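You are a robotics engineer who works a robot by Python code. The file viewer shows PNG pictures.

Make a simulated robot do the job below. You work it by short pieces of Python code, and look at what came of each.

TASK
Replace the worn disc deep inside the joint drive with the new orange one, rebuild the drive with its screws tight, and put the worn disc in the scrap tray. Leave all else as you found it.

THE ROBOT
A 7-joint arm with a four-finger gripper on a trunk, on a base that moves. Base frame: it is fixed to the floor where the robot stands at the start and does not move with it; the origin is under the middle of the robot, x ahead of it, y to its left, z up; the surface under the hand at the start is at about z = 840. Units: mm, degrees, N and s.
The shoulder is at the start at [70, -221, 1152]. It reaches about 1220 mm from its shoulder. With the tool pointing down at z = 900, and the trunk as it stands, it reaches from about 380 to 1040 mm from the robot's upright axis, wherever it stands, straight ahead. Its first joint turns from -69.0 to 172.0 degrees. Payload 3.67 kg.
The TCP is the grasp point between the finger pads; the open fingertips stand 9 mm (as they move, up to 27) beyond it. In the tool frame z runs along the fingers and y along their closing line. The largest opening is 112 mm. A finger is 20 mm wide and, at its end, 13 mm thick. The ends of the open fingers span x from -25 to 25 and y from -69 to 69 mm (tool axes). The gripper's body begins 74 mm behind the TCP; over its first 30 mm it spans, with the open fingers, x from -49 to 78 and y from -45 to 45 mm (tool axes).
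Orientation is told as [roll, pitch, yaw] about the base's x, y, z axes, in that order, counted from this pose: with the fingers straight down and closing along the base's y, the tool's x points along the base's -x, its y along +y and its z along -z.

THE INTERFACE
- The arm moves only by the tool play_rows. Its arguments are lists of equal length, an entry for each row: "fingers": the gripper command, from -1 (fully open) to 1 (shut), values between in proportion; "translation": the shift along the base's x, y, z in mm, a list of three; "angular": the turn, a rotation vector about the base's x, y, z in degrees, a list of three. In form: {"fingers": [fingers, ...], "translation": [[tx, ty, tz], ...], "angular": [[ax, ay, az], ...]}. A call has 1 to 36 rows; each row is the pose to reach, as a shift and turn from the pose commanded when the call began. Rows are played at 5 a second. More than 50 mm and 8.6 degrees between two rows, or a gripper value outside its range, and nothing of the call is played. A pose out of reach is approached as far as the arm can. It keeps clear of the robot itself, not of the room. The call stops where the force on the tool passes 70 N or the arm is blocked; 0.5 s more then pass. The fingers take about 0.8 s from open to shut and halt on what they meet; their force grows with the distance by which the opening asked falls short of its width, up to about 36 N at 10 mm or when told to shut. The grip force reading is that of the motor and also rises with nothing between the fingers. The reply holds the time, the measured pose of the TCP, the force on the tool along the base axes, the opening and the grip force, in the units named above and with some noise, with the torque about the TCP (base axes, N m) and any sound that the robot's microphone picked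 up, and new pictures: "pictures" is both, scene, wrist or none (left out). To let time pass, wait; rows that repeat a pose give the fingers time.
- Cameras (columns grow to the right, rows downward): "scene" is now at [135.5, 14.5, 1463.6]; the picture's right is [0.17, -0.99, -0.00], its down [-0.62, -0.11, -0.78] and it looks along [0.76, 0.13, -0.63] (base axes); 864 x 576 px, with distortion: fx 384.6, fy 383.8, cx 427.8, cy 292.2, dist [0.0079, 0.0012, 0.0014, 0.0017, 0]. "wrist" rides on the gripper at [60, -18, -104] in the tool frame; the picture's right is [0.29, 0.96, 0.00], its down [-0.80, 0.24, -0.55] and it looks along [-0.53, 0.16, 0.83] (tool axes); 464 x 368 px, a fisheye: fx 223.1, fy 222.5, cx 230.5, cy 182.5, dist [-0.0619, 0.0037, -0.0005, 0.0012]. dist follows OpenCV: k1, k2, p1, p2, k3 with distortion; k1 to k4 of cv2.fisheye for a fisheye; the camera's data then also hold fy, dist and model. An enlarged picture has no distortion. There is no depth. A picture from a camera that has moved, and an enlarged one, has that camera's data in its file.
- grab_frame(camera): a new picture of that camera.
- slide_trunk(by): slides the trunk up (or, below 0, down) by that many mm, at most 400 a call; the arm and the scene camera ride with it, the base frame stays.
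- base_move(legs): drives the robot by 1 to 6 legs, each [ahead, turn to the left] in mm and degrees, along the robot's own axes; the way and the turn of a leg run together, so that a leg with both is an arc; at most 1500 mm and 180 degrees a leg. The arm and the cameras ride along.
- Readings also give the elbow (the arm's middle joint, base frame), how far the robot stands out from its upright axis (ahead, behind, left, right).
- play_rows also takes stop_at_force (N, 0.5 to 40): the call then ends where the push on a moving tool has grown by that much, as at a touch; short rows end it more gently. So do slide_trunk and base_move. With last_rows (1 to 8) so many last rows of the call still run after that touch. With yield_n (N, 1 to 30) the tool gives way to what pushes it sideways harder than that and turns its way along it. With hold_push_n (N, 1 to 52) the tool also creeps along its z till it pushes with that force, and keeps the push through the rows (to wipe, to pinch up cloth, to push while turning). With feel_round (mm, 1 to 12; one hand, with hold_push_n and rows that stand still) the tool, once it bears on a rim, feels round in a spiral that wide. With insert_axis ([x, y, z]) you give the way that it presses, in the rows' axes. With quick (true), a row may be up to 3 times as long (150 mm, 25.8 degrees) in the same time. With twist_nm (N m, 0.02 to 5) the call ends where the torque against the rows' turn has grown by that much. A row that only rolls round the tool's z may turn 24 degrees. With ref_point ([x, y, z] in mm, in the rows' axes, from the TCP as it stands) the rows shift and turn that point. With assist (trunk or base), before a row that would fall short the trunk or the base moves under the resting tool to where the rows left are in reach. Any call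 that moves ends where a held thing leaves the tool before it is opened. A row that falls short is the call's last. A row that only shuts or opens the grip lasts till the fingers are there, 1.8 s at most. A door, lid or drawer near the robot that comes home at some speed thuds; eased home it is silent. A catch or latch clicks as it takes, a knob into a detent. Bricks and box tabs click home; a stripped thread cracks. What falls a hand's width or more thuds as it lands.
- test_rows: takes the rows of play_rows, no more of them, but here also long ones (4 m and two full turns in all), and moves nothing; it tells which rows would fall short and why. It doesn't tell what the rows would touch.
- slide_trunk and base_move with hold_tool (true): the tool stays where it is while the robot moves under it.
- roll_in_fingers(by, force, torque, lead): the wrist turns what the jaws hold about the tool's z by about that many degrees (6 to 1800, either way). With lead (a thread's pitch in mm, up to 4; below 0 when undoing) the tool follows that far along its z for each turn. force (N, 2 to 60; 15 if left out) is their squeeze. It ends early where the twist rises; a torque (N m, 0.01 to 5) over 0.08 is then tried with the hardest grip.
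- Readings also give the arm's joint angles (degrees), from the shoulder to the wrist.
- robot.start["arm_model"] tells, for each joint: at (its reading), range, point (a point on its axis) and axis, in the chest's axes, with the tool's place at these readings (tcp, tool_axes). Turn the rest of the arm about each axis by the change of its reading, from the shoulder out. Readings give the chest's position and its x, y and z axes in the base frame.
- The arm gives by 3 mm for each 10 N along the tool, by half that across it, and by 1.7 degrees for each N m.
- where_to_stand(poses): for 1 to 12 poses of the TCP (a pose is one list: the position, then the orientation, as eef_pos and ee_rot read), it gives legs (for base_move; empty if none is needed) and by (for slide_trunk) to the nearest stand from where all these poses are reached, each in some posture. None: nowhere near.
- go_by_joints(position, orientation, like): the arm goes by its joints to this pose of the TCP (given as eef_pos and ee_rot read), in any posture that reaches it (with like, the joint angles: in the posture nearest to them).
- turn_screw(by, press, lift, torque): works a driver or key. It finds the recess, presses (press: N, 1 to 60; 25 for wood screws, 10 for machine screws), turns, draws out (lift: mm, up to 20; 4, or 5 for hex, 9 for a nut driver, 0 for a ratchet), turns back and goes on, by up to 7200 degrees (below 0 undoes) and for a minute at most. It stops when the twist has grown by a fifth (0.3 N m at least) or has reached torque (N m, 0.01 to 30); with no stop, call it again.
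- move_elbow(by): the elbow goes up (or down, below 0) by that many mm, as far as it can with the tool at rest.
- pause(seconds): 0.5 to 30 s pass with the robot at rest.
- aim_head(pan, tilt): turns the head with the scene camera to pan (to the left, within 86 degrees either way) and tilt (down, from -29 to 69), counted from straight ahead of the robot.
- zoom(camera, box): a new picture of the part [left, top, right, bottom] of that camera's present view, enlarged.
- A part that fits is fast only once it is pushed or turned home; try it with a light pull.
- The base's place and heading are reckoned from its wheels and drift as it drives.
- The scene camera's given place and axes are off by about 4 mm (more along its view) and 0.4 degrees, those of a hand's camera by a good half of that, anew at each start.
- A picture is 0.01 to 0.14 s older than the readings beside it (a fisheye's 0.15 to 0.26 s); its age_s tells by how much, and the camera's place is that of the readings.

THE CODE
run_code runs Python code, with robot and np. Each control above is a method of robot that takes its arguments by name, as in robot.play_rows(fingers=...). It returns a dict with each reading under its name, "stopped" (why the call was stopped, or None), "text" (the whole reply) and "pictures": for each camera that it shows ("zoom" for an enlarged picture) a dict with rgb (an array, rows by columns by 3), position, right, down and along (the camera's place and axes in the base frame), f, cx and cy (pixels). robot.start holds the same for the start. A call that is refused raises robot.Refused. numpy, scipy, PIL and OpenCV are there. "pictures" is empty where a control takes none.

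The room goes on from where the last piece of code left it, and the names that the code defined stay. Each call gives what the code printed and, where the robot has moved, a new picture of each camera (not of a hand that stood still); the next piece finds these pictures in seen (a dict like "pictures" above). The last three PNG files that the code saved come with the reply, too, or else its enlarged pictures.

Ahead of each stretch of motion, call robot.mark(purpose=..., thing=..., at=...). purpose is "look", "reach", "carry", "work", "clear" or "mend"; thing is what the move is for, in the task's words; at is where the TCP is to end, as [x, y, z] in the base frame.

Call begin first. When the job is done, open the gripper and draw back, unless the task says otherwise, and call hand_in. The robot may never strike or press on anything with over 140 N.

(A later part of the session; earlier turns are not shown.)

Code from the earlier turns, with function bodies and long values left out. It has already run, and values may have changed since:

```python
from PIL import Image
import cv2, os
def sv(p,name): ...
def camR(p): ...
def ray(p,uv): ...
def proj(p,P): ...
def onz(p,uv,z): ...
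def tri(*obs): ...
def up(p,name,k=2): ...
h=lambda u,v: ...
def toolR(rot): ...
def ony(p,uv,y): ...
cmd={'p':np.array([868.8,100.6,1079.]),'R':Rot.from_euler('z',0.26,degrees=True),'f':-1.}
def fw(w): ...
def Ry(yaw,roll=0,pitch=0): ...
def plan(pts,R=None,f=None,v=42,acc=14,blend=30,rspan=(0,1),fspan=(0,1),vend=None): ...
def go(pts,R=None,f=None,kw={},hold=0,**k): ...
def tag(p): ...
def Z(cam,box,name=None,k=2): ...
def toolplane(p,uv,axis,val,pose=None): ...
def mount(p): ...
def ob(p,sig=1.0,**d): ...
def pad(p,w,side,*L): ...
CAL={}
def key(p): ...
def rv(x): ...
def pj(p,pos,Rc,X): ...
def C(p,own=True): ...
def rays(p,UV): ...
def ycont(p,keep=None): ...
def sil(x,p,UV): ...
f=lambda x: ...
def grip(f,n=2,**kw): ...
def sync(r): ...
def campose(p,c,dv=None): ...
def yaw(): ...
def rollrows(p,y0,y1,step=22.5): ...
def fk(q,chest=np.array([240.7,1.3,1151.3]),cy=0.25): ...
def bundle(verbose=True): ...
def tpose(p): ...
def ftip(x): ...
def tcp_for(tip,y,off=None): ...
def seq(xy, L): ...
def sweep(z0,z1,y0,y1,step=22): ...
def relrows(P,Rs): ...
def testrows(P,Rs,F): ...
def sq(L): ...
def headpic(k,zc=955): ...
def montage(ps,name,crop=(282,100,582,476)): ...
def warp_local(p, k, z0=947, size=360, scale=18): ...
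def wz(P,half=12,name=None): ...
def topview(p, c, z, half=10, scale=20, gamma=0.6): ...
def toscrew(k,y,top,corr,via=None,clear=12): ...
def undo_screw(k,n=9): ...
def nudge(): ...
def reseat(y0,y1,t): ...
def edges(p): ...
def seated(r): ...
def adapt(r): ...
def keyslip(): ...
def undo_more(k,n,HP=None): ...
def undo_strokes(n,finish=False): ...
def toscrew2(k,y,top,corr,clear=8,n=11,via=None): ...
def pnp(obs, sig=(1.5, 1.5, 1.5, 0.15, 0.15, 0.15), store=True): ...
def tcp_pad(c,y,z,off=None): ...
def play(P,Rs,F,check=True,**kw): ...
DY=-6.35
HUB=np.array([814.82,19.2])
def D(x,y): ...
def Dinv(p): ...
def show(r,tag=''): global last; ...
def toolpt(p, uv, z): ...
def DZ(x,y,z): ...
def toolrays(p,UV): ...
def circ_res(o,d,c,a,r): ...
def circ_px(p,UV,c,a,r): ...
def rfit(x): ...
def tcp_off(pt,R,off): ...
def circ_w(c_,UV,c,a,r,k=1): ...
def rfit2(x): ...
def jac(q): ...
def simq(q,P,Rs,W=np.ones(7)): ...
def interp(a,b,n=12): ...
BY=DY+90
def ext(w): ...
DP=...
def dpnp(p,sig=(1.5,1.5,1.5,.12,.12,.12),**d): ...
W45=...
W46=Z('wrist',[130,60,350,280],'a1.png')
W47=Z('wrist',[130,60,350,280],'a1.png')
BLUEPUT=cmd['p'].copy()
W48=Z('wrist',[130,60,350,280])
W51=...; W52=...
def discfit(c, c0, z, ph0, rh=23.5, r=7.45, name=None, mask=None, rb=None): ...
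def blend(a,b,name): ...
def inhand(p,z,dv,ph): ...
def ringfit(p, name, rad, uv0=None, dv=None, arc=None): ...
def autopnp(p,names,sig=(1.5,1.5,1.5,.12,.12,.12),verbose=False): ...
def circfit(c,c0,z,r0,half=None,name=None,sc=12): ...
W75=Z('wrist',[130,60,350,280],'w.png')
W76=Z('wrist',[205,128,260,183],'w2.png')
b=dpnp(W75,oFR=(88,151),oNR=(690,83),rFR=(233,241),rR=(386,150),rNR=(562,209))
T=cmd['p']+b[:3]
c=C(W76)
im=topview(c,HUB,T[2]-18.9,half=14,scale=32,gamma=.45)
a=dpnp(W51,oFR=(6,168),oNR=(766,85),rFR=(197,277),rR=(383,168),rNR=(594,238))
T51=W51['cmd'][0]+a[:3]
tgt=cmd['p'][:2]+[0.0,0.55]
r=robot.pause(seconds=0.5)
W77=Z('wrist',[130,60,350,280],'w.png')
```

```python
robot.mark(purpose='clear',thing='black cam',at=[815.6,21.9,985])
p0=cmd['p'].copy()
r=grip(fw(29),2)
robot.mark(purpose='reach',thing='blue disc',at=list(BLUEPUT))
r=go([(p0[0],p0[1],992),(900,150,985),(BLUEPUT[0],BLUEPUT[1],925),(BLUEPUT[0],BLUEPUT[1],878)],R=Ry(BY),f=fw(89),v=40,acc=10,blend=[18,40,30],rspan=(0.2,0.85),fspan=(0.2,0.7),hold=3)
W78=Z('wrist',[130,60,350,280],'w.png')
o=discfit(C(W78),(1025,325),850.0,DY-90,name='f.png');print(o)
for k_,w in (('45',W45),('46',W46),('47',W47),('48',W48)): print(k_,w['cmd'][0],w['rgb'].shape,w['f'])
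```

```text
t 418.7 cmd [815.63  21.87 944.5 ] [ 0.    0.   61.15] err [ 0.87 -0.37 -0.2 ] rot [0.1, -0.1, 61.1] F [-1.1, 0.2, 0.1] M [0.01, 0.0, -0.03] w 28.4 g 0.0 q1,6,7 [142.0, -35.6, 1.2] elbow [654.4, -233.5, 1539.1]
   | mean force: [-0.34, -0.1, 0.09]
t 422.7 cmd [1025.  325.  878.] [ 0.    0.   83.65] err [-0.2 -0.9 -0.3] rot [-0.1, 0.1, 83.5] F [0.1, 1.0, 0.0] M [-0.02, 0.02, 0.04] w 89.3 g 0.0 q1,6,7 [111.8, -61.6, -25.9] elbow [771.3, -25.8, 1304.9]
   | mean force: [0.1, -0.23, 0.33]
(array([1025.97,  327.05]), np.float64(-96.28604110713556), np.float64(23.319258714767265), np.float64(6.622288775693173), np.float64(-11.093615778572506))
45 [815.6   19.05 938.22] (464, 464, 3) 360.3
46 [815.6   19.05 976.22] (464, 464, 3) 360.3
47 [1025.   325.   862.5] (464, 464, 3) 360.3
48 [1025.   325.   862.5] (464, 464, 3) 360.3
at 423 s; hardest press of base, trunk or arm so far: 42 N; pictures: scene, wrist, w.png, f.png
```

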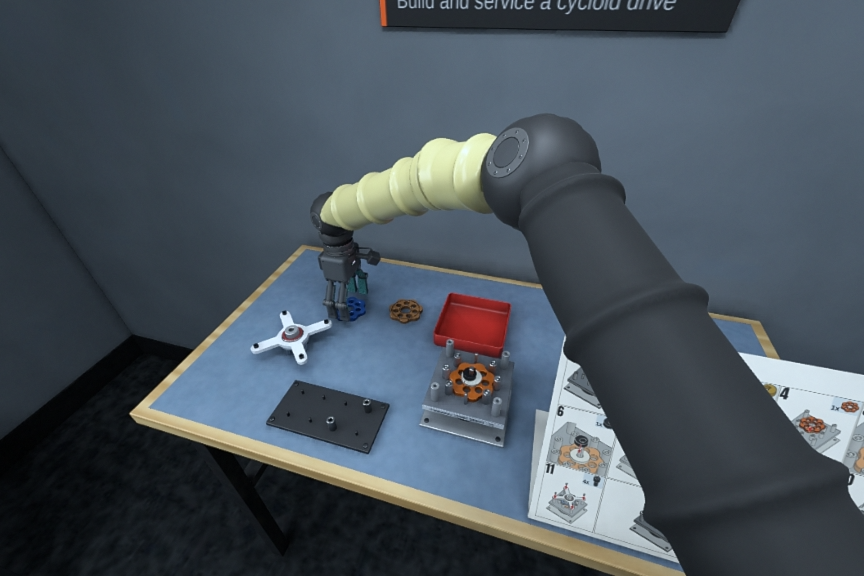

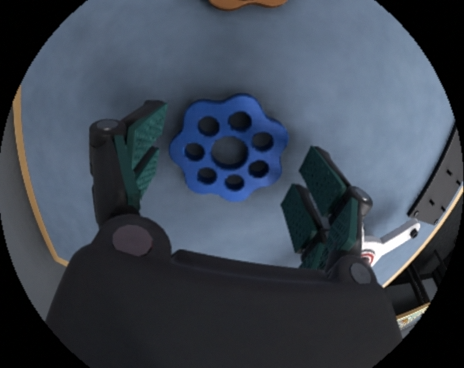

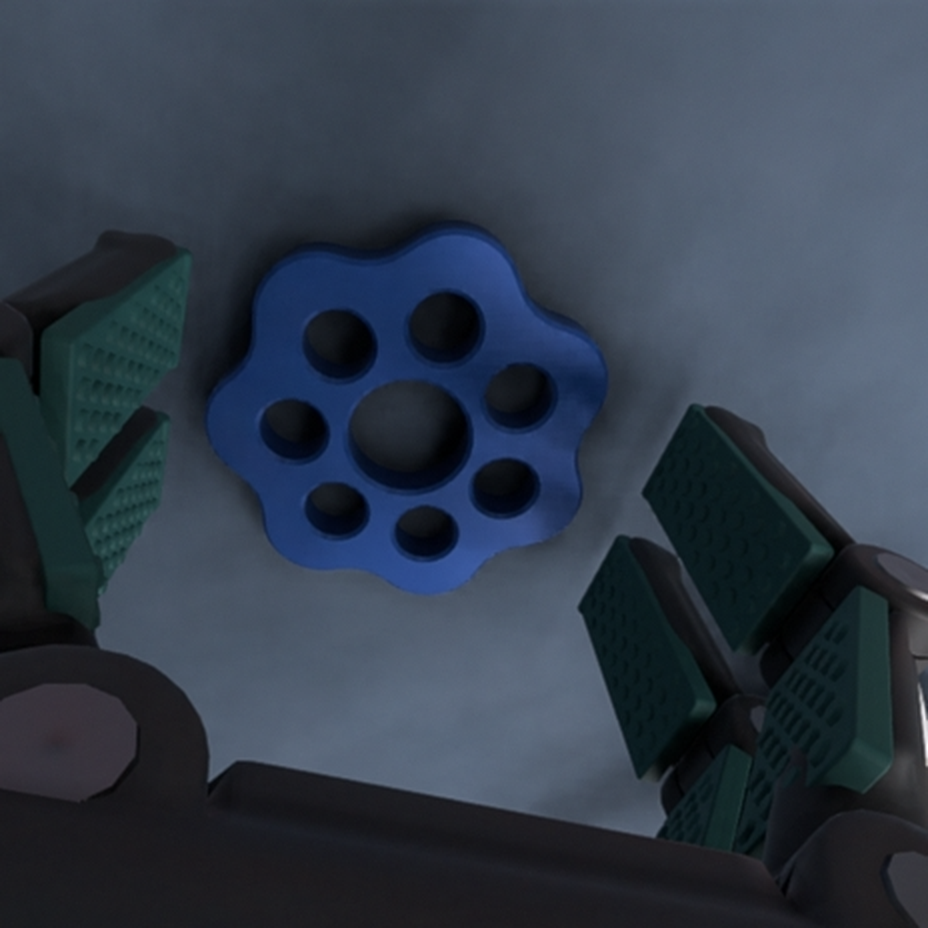

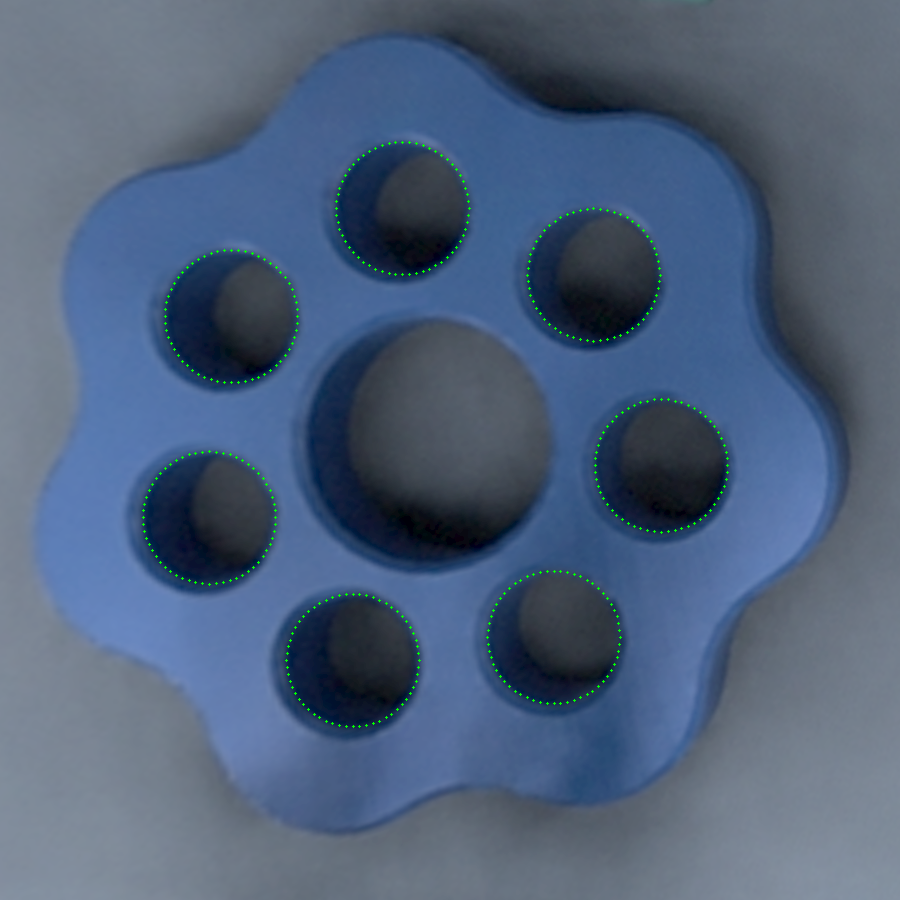

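```python
o47=discfit(C(W47),(1025,327.5),850.0,DY-90);print(o47)
BG=np.r_[np.array(BLUEPUT[:2])+(o[0]-o47[0])*[1,0.5],862.5];print(BG)
r=go([BG],v=10,acc=6)
r=grip(fw(70),3)
W79=Z('wrist',[130,60,350,280]);blend(W47,W79,'b0.png')
robot.mark(purpose='carry',thing='blue disc',at=[815.6,19.1,939])
r=go([(BG[0],BG[1],925),(900,140,990),(815.8,19.0,990),(815.8,19.0,968)],v=40,acc=11,blend=[40,40,16],hold=3)
W80=Z('wrist',[130,60,350,280],'w.png');up(W45,'w45.png',2)
```

```text
(array([1025.5 ,  327.22]), np.float64(-96.48438622882317), np.float64(23.269953980392835), np.float64(6.622650877316981), np.float64(-11.008654624320224))
[1025.47  324.92  862.5 ]
t 423.9 cmd [1025.47  324.92  862.5 ] [ 0.    0.   83.65] err [ 0.23  0.78 -0.3 ] rot [-0.1, 0.1, 83.5] F [0.4, -0.3, 0.2] M [0.03, 0.01, 0.0] w 89.3 g 0.0 q1,6,7 [110.7, -60.8, -25.9] elbow [770.0, -25.3, 1295.0]
t 424.9 cmd [1025.47  324.92  862.5 ] [ 0.    0.   83.65] err [-0.67  0.68  1.8 ] rot [-0.1, 0.1, 83.5] F [-0.1, -1.4, 1.1] M [0.02, -0.01, 0.0] w 80.8 g 35.4 q1,6,7 [110.7, -60.8, -26.0] elbow [770.0, -25.3, 1295.0]
   | mean force: [-0.25, 0.03, 0.52]
t 428.6 cmd [815.8  19.  968. ] [ 0.    0.   83.65] err [-0.2  0.3  0.7] rot [0.1, 0.0, 83.5] F [0.7, 0.8, -0.8] M [-0.01, 0.03, -0.02] w 80.8 g 36.0 q1,6,7 [141.0, -41.5, -16.6] elbow [658.5, -281.1, 1535.1]
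   | mean force: [-0.29, -0.32, -1.09]
at 429 s; hardest press of base, trunk or arm so far: 42 N; pictures: scene, wrist, b0.png, w.png, w45.png
```

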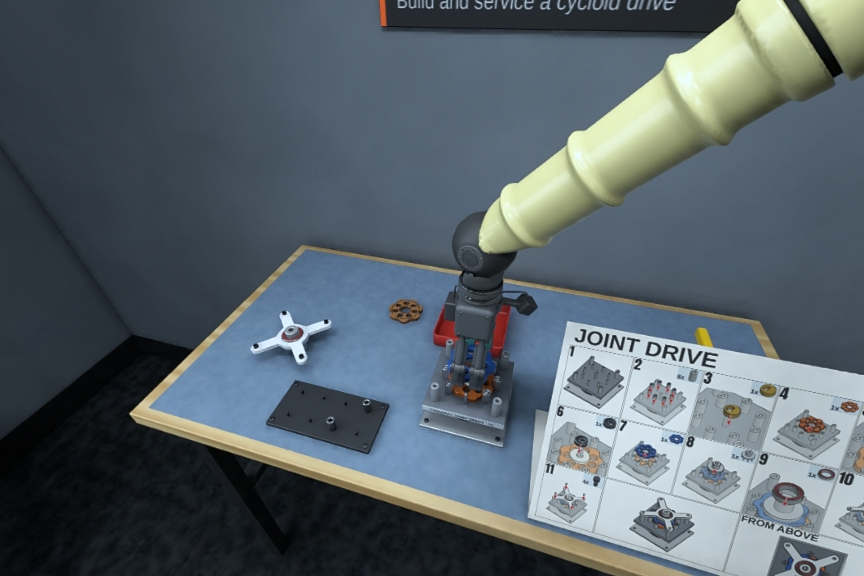

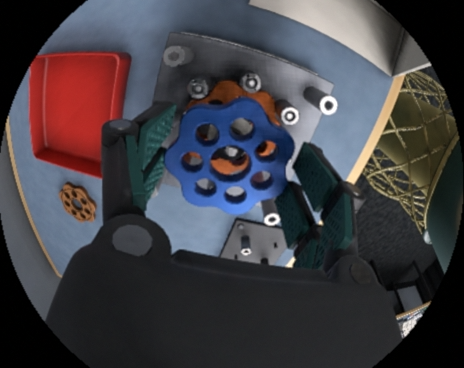

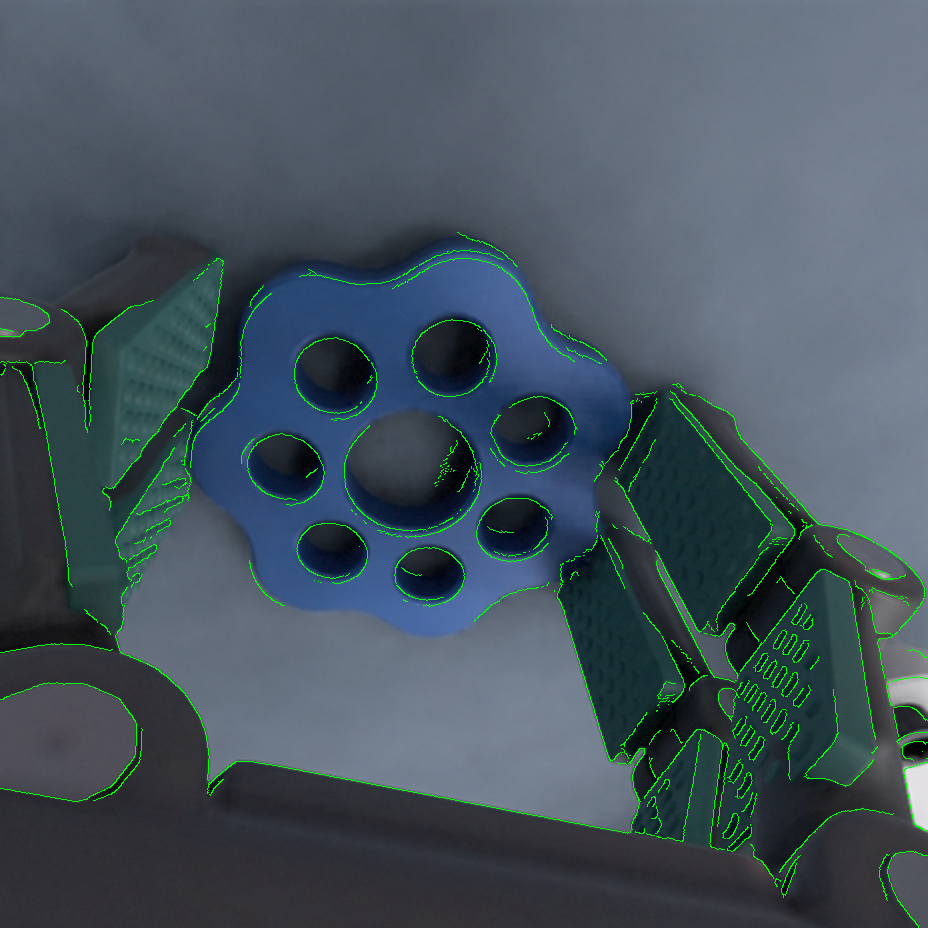

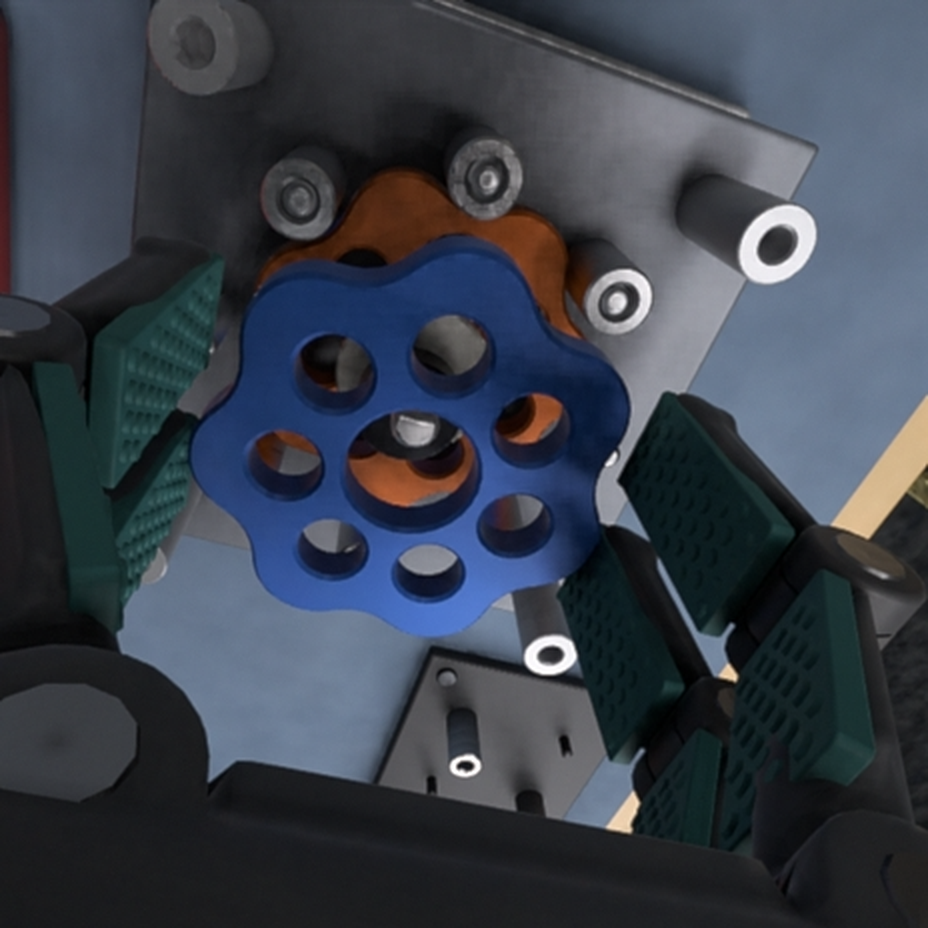

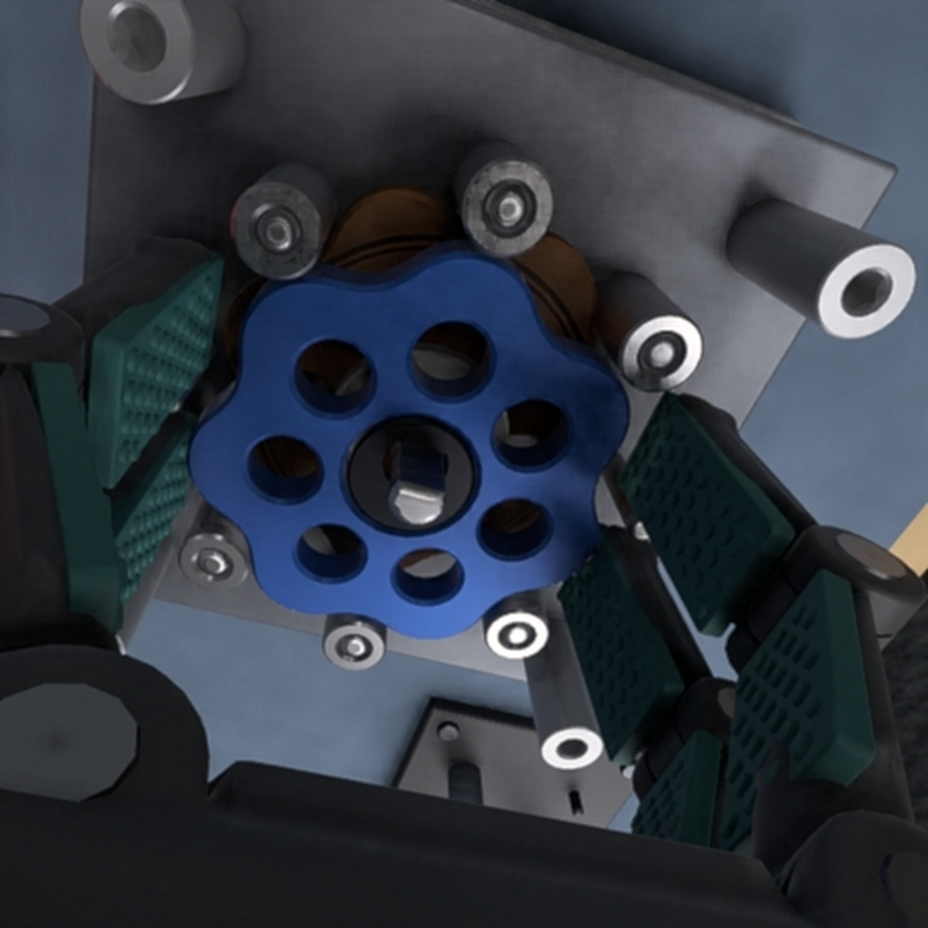

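```python
a=dpnp(W45,oFR=(136,38),oNR=(867,291),oNL=(572,748),rFR=(275,232),rR=(509,209),rNR=(661,353),rNL=(517,635),rL=(354,646),rFL=(212,563));T45=W45['cmd'][0]+a[:3]
b=dpnp(W80,oFR=(193,44),oNR=(777,244),oNL=(550,654),rFR=(297,200),rR=(486,180),rNR=(618,301));T=cmd['p']+b[:3]
print(T45,T)
o1=discfit(C(W45),D(0,3),T45[2]-13.2,DY-90,r=6.6);o2=discfit(C(W80),D(0,3),T[2]-13.2,DY-90,r=6.6);print(o1,o2,D(0,3),sep='\n')
```

```text
pnp [-0.31  0.03  0.9   0.03  0.01  0.05] rms px 0.32471299677084536
pnp [-0.77 -0.12  0.94  0.04  0.02 -0.21] rms px 0.46490485510095364
[815.29  19.08 939.12] [815.03  18.88 968.94]
(array([815.43,  22.57]), np.float64(-96.42424694592869), np.float64(23.443422100522803), np.float64(7.321304157735971), np.float64(-11.868242431497494))
(array([815.3 ,  21.48]), np.float64(-96.6419132971335), np.float64(23.467422285546522), np.float64(7.428576875651727), np.float64(-10.737447718250227))
[815.15  22.18]
at 429 s; hardest press of base, trunk or arm so far: 42 N; pictures: none, as the robot has not moved
```

```python
tgt=cmd['p'][:2]+[-0.15,0.7]
r=go([(tgt[0],tgt[1],966),(tgt[0],tgt[1],937.0)],R=Ry(BY+0.1),rspan=(0,.2),v=4,acc=1.5,blend=1,kw=dict(stop_at_force=6))
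r=robot.pause(seconds=0.5);show(r)
W81=Z('wrist',[130,60,350,280],'w.png');blend(W45,W81,'b.png')
```

```text
t 431.4 cmd [815.65  19.7  939.6 ] [ 0.    0.   83.75] err [0.45 0.2  0.  ] rot [0.1, 0.0, 83.5] F [-0.6, -0.1, 1.3] M [0.01, -0.03, -0.01] w 80.8 g 35.3 q1,6,7 [138.9, -38.6, -14.9] elbow [675.6, -266.7, 1521.4]
   | stopped in row 11: the force on the tool changed by as much as was asked; the commanded pose now lies on the row's line, as far along as the tool got
t 431.9 cmd [815.65  19.7  939.6 ] [ 0.    0.   83.75] err [0.45 0.2  0.  ] rot [0.1, 0.0, 83.5] F [-0.8, 0.0, -0.4] M [0.04, -0.02, 0.02] w 80.8 g 35.8 q1,6,7 [138.9, -38.6, -14.9] elbow [675.6, -266.7, 1521.4]
   | mean force: [-0.6, 0.02, 0.9]
at 432 s; hardest press of base, trunk or arm so far: 42 N; pictures: scene, wrist, w.png, b.png
```

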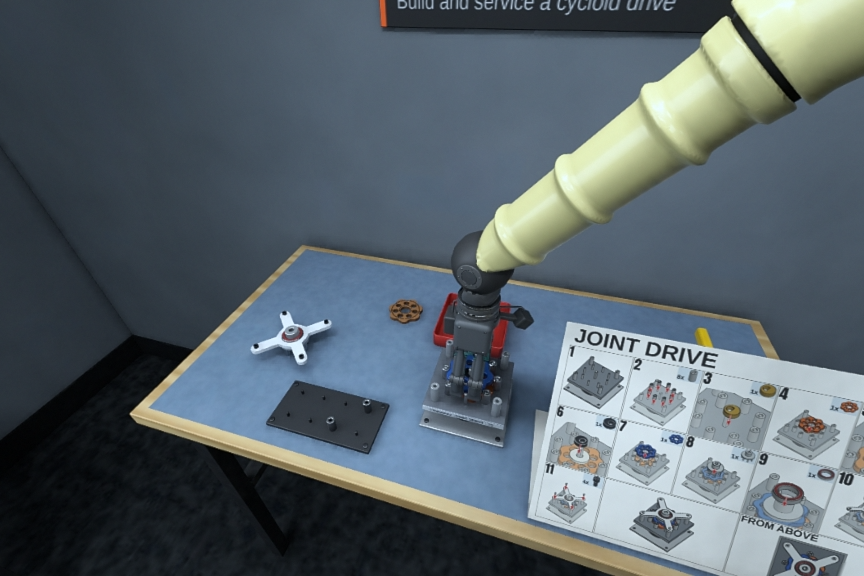

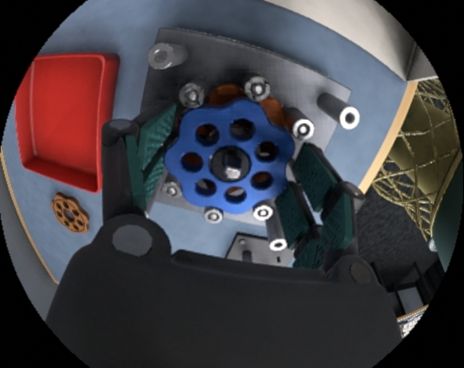

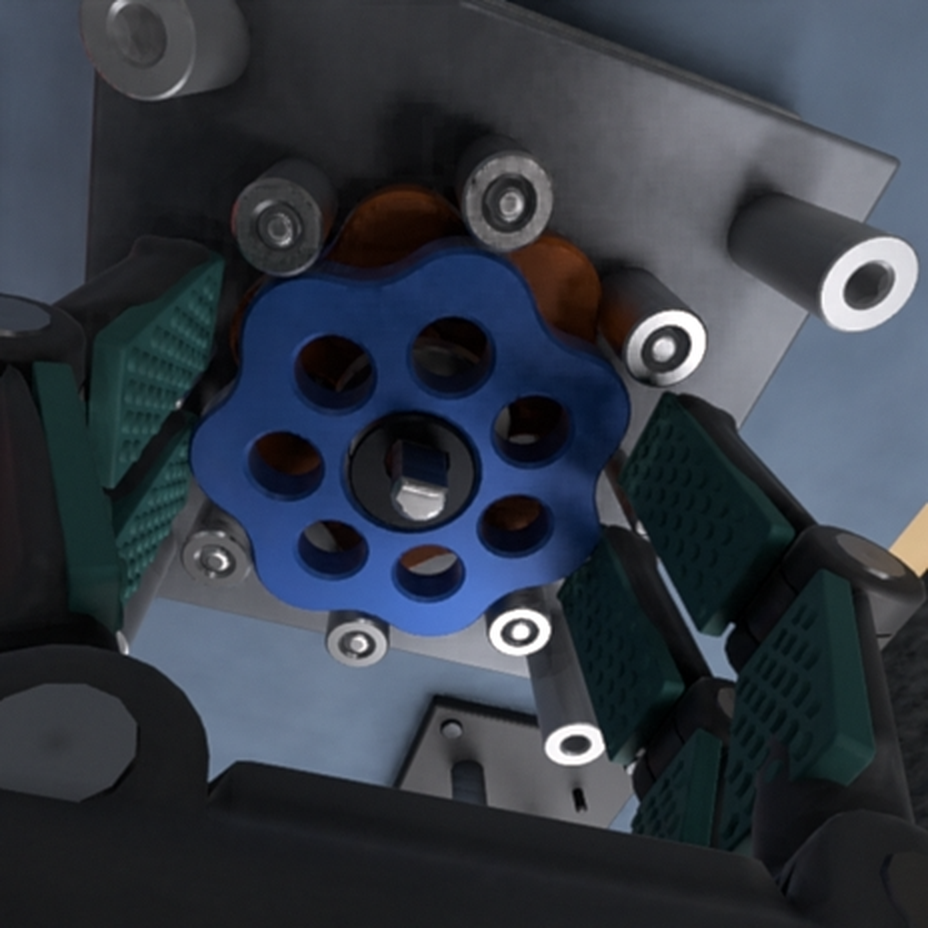

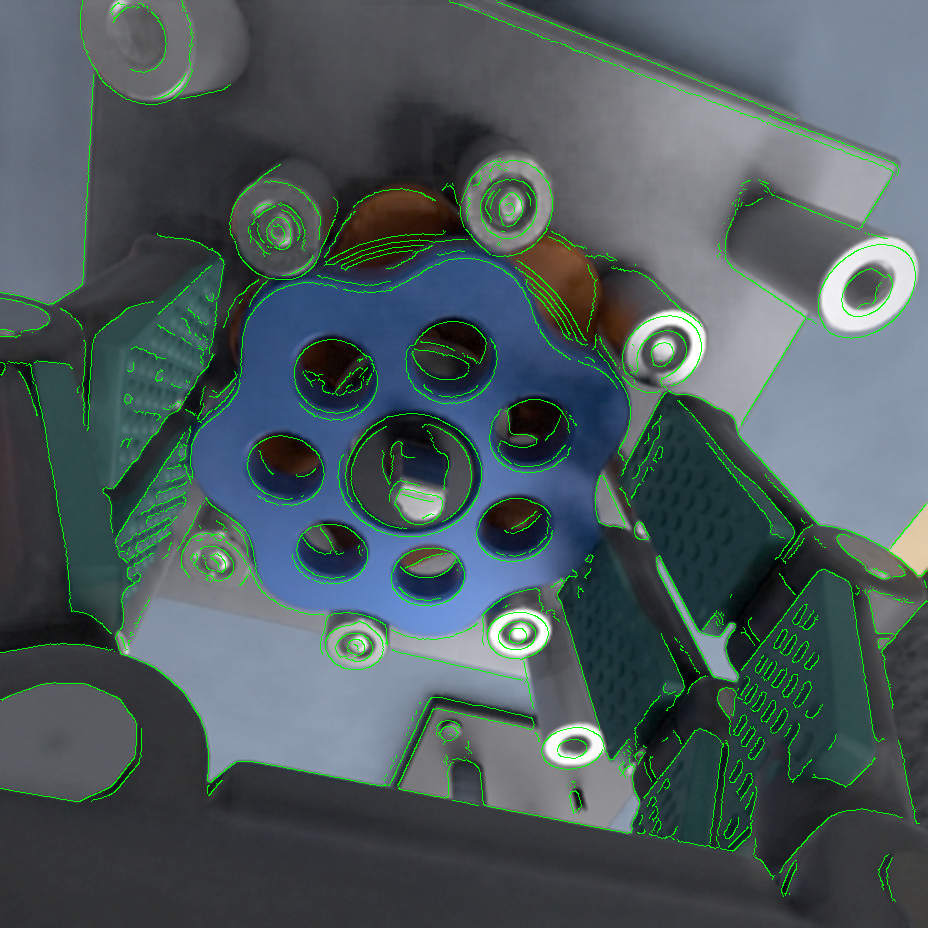

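```python
robot.mark(purpose='clear',thing='blue disc',at=[815.6,19.7,975])
p0=cmd['p'].copy()
r=grip(fw(87),2)
RG1=tcp_pad((759.5,199.0),BY,894.6)
robot.mark(purpose='reach',thing='roller',at=RG1.tolist())
r=go([(p0[0],p0[1],988),(785,130,985),(RG1[0],RG1[1],945),(RG1[0],RG1[1],910)],R=Ry(BY),f=fw(21),v=36,acc=10,blend=[18,35,25],fspan=(0.25,0.75),hold=3)
W82=Z('wrist',[190,115,275,200],'w.png')
print(circfit(C(W82),(759.5,199),875,6.7,half=12,sc=30,name='f.png'))
S=Z('scene',[425,340,520,420],'s.png')
```

```text
t 432.9 cmd [815.65  19.7  939.6 ] [ 0.    0.   83.75] err [ 0.35 -0.1  -0.2 ] rot [0.1, -0.1, 83.8] F [0.3, 0.0, 0.4] M [0.01, 0.01, 0.01] w 87.1 g 0.0 q1,6,7 [138.9, -38.6, -15.1] elbow [676.8, -266.3, 1522.9]
   | mean force: [-0.2, -0.07, 0.35]
t 436.0 cmd [759.56 198.59 910.  ] [ 0.    0.   83.65] err [0.24 0.51 0.  ] rot [0.1, -0.1, 83.6] F [-0.3, 1.0, -0.2] M [-0.02, -0.04, -0.01] w 20.3 g 0.0 q1,6,7 [136.7, -36.5, -4.5] elbow [678.9, -99.9, 1498.5]
   | mean force: [0.1, 0.14, -0.19]
(array([760.49, 197.78]), np.float64(6.8269137801465565))
at 436 s; hardest press of base, trunk or arm so far: 42 N; pictures: scene, wrist, w.png, f.png, s.png
```

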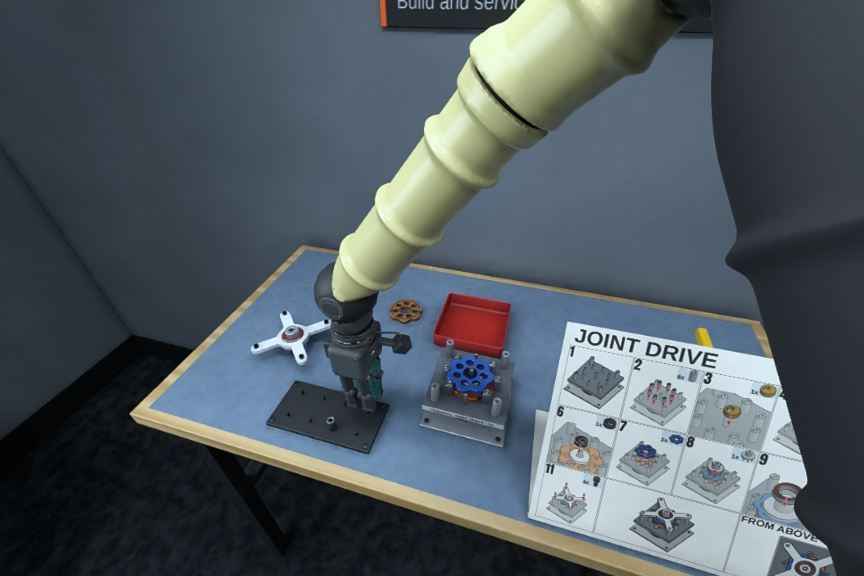

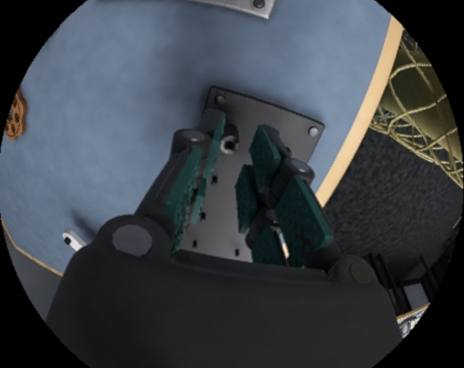

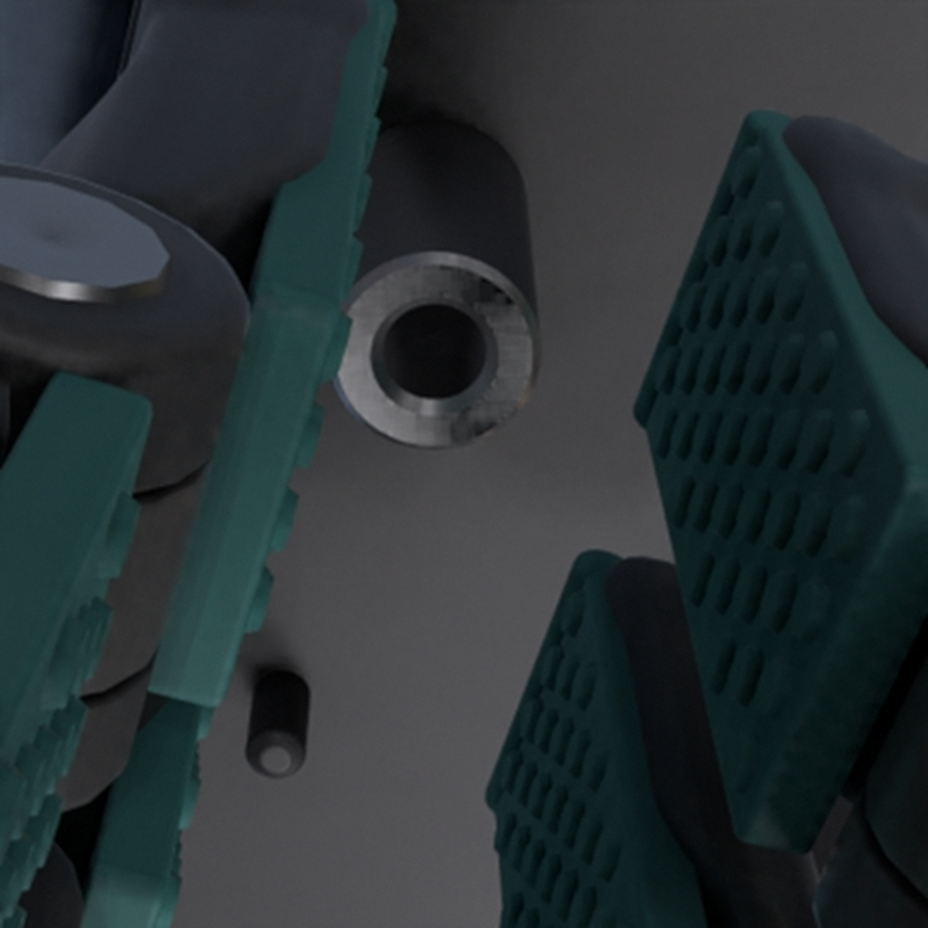

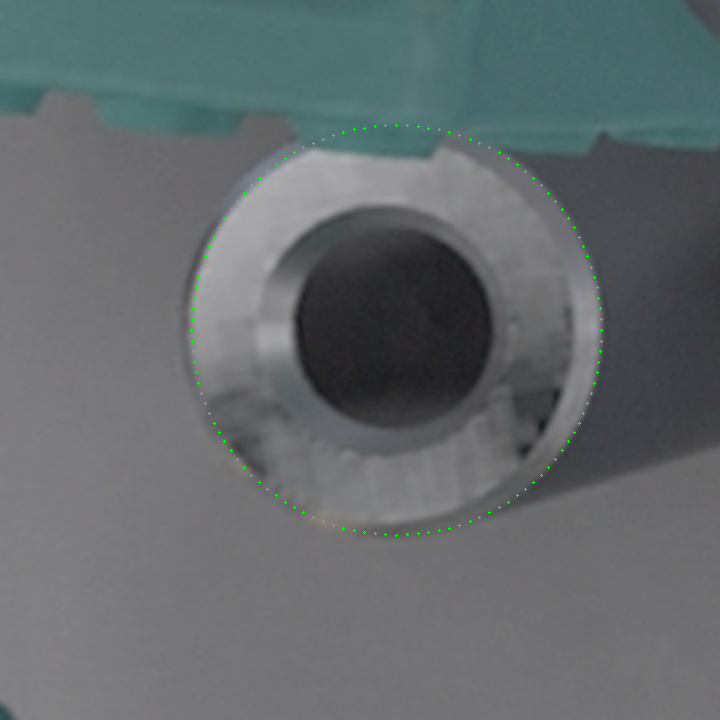

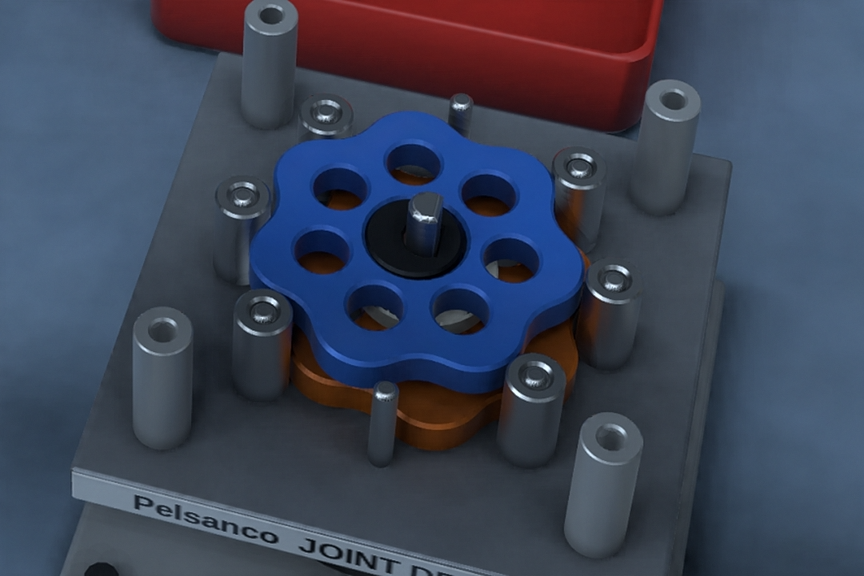

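```python
RG1=tcp_pad((760.4,198.3),BY,894.4)
r=go([(RG1[0],RG1[1],903),RG1],v=8,acc=5,blend=4,kw=dict(stop_at_force=4))
r=grip(fw(0),4)
W83=Z('wrist',[205,128,260,183],'w.png')
```

```text
t 437.2 cmd [760.46 197.89 894.4 ] [ 0.    0.   83.65] err [-0.16  0.11 -0.3 ] rot [0.1, -0.1, 83.6] F [-0.6, 0.0, -0.6] M [-0.01, -0.02, 0.03] w 20.3 g 0.1 q1,6,7 [135.8, -34.9, -4.2] elbow [679.0, -89.9, 1493.7]
t 438.4 cmd [760.46 197.89 894.4 ] [ 0.    0.   83.65] err [-0.06  0.11 -0.5 ] rot [0.1, -0.1, 83.6] F [-0.3, -0.4, -0.1] M [-0.01, -0.01, 0.02] w 7.9 g 35.8 q1,6,7 [135.7, -34.9, -4.2] elbow [683.1, -89.2, 1491.7]
   | mean force: [-0.09, 0.15, 0.1]
at 438 s; hardest press of base, trunk or arm so far: 42 N; pictures: scene, wrist, w.png
```

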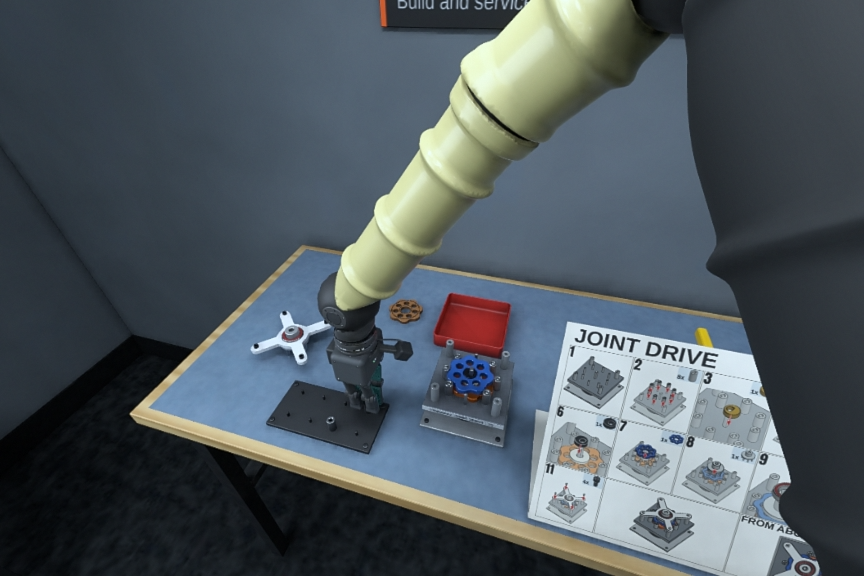

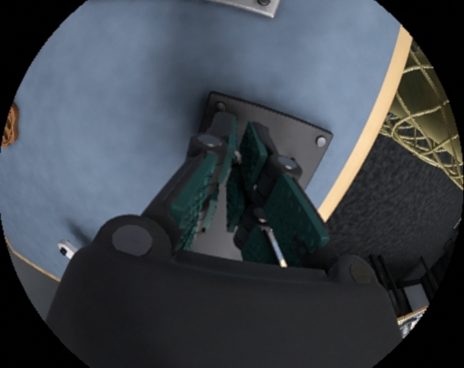

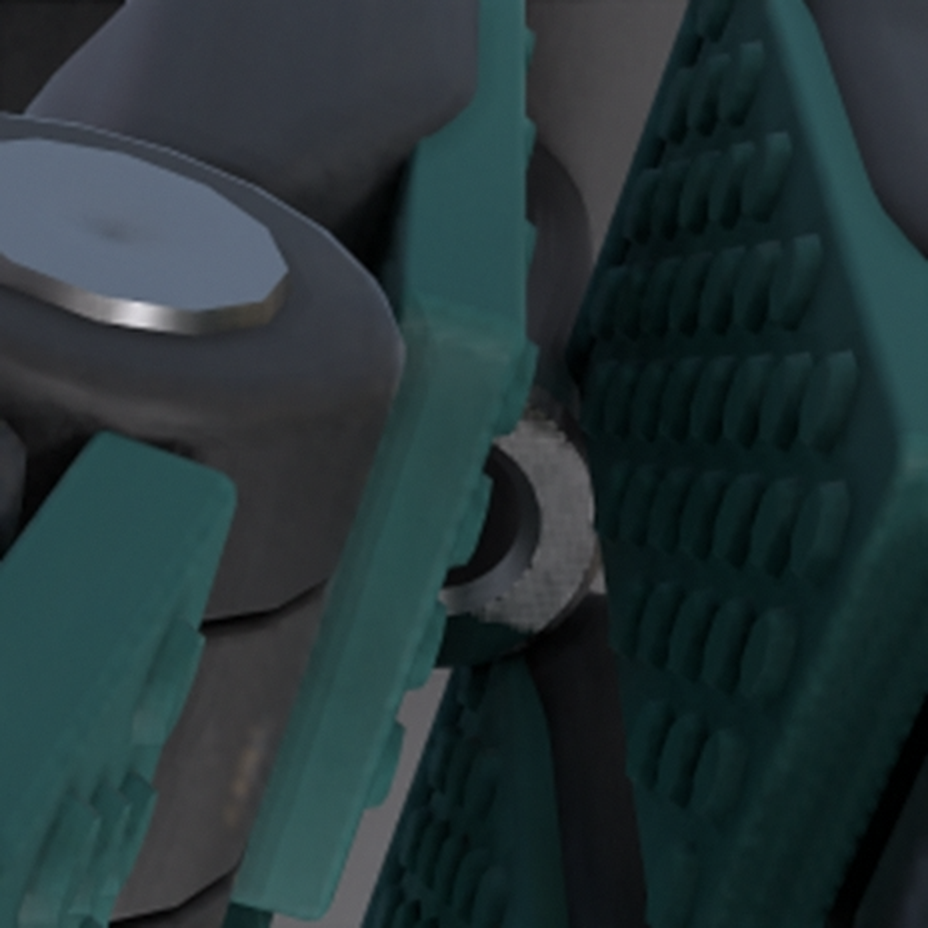

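```python
PF=D(46,0);PN=D(-46,0)
t0=tcp_pad(PF,BY,954.2)+[0.4,0,0]
robot.mark(purpose='carry',thing='roller',at=t0.tolist())
r=go([(RG1[0],RG1[1],960),(800,130,1003),(t0[0],t0[1],1003),(t0[0],t0[1],979)],v=36,acc=9,blend=[35,30,16],hold=3)
W84=Z('wrist',[130,60,350,280],'w.png')
W85=Z('wrist',[205,118,260,173],'w2.png')
S=Z('scene',[450,330,510,385],'s.png')
```

```text
t 441.7 cmd [860.99  13.7  979.  ] [ 0.    0.   83.65] err [ 1.21 -0.5   1.3 ] rot [0.1, -0.1, 83.6] F [0.2, -0.2, -0.3] M [0.01, 0.0, 0.0] w 7.6 g 35.6 q1,6,7 [138.6, -45.7, -20.5] elbow [671.3, -297.3, 1518.0]
   | mean force: [0.5, 0.07, -0.49]
at 442 s; hardest press of base, trunk or arm so far: 42 N; pictures: scene, wrist, w.png, w2.png, s.png
```

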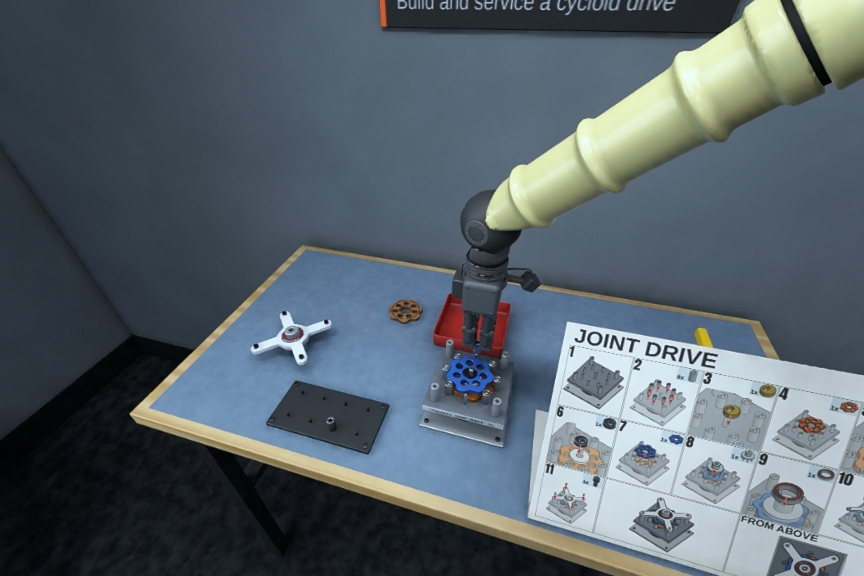

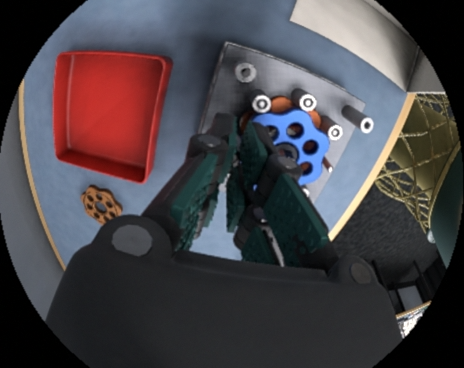

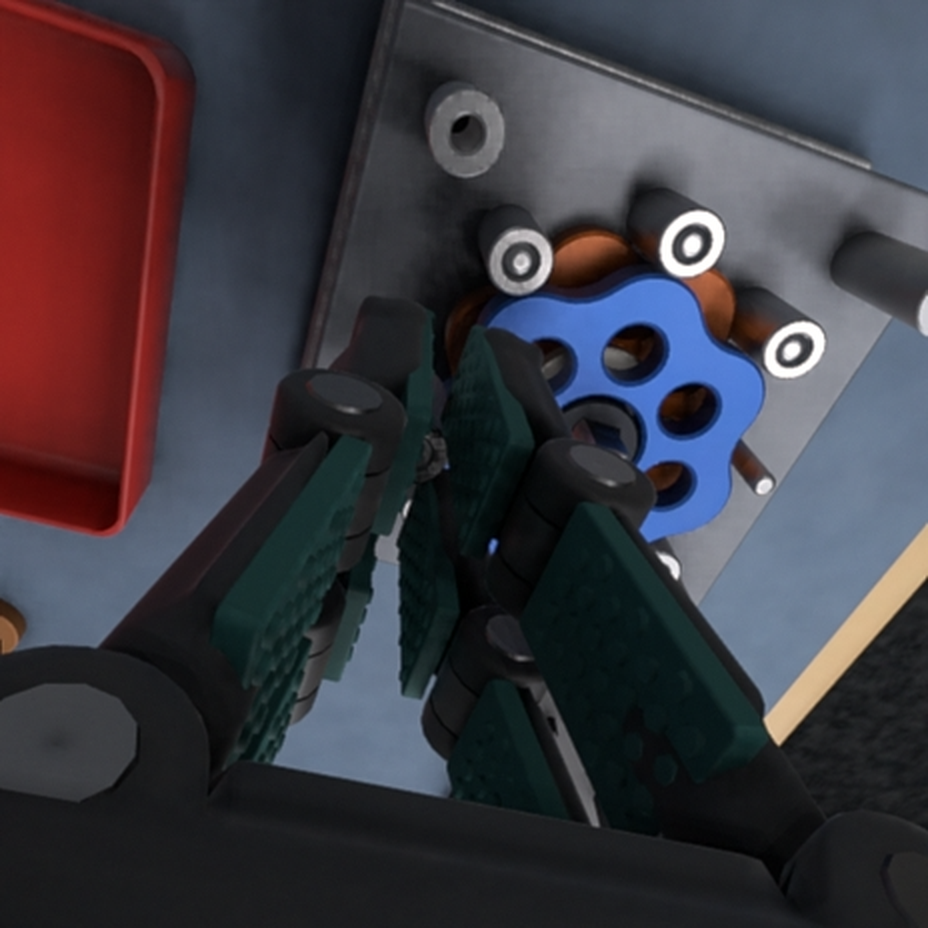

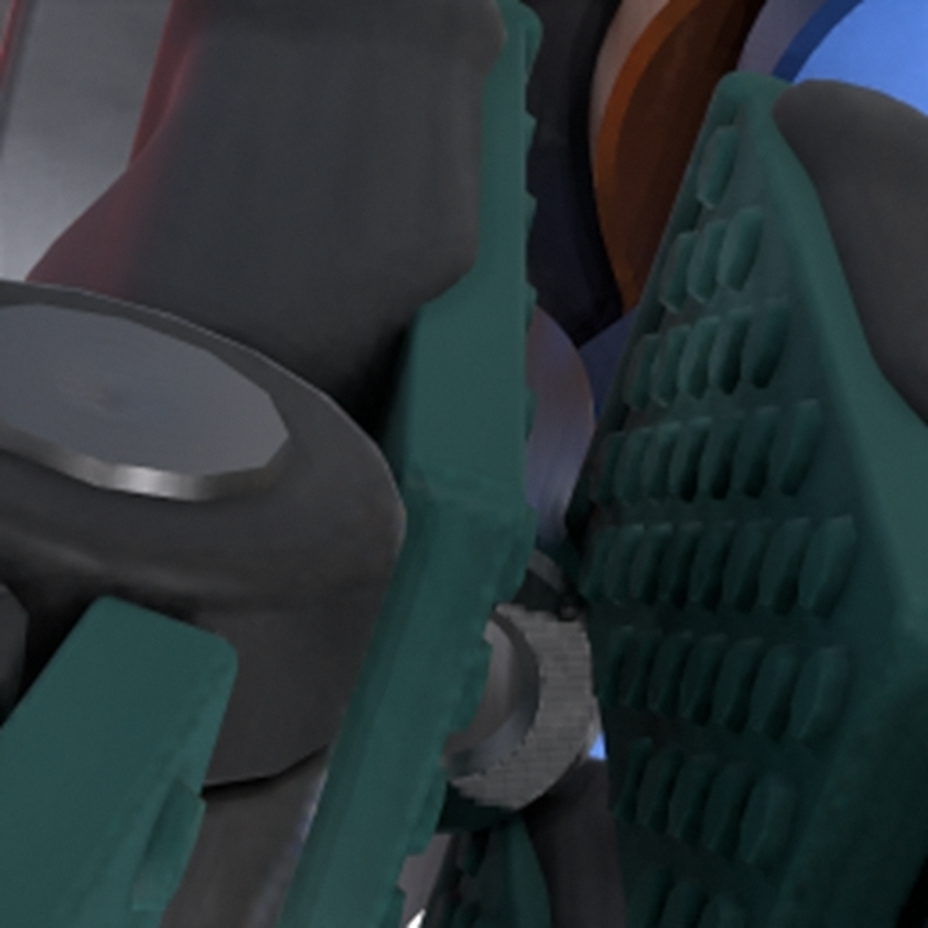

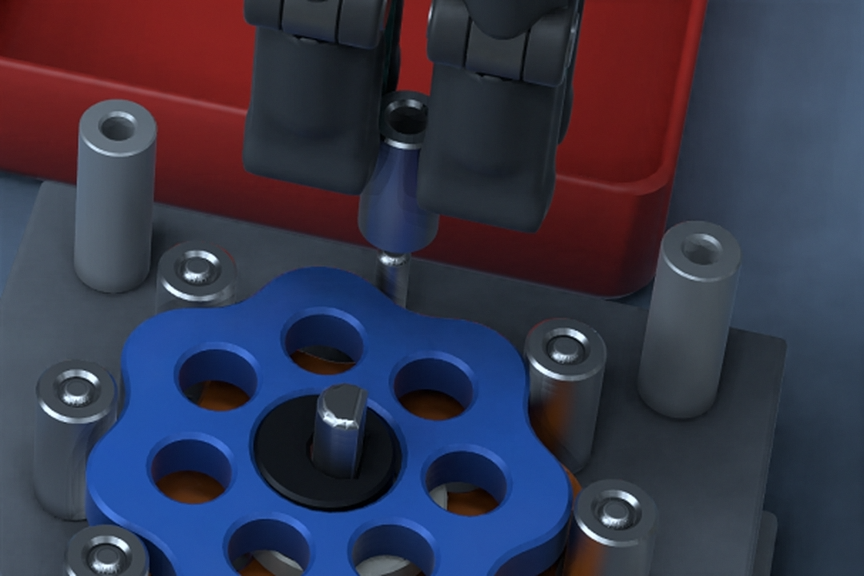

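```python
b=dpnp(W84,oFR=(465,130),rFR=(520,261),rR=(692,243),rNR=(793,349));T=cmd['p']+b[:3];print(T, tcp_pad(PF,BY,0))
c=C(W85);im=topview(c,PF,T[2]-19.4,half=12,scale=35,gamma=.5)
for r_ in (4.15,6.5): cv2.circle(im,(420,420),int(r_*35),(0,255,0),1)
Image.fromarray(im).save('f.png')
cs=C(S);o=S['rgb'].copy();th=np.linspace(0,6.28,60)
for z,r_ in ((T[2]-19.4,7),(T[2]-46.9,7),(926,2.7)):
    for u,v in proj(cs,np.c_[PF[0]+r_*np.cos(th),PF[1]+r_*np.sin(th),np.full(60,z)]): cv2.circle(o,(int(round(u)),int(round(v))),1,(0,255,0),-1)
for k_ in ('oFL','oFR','rFL','rFR','rL','rR'):
    P_=DP[k_]
    for u,v in proj(cs,np.c_[P_[0]+7*np.cos(th),P_[1]+7*np.sin(th),np.full(60,P_[2])]): cv2.circle(o,(int(round(u)),int(round(v))),1,(255,255,0),-1)
Image.fromarray(o).resize((1296,864)).save('f2.png')
```

```text
pnp [-0.96  0.51 -0.98 -0.01 -0.    0.01] rms px 0.21887662038918343
[860.04  14.22 978.02] [860.59  13.7    0.  ]
at 442 s; hardest press of base, trunk or arm so far: 42 N; pictures: f.png, f2.png
```

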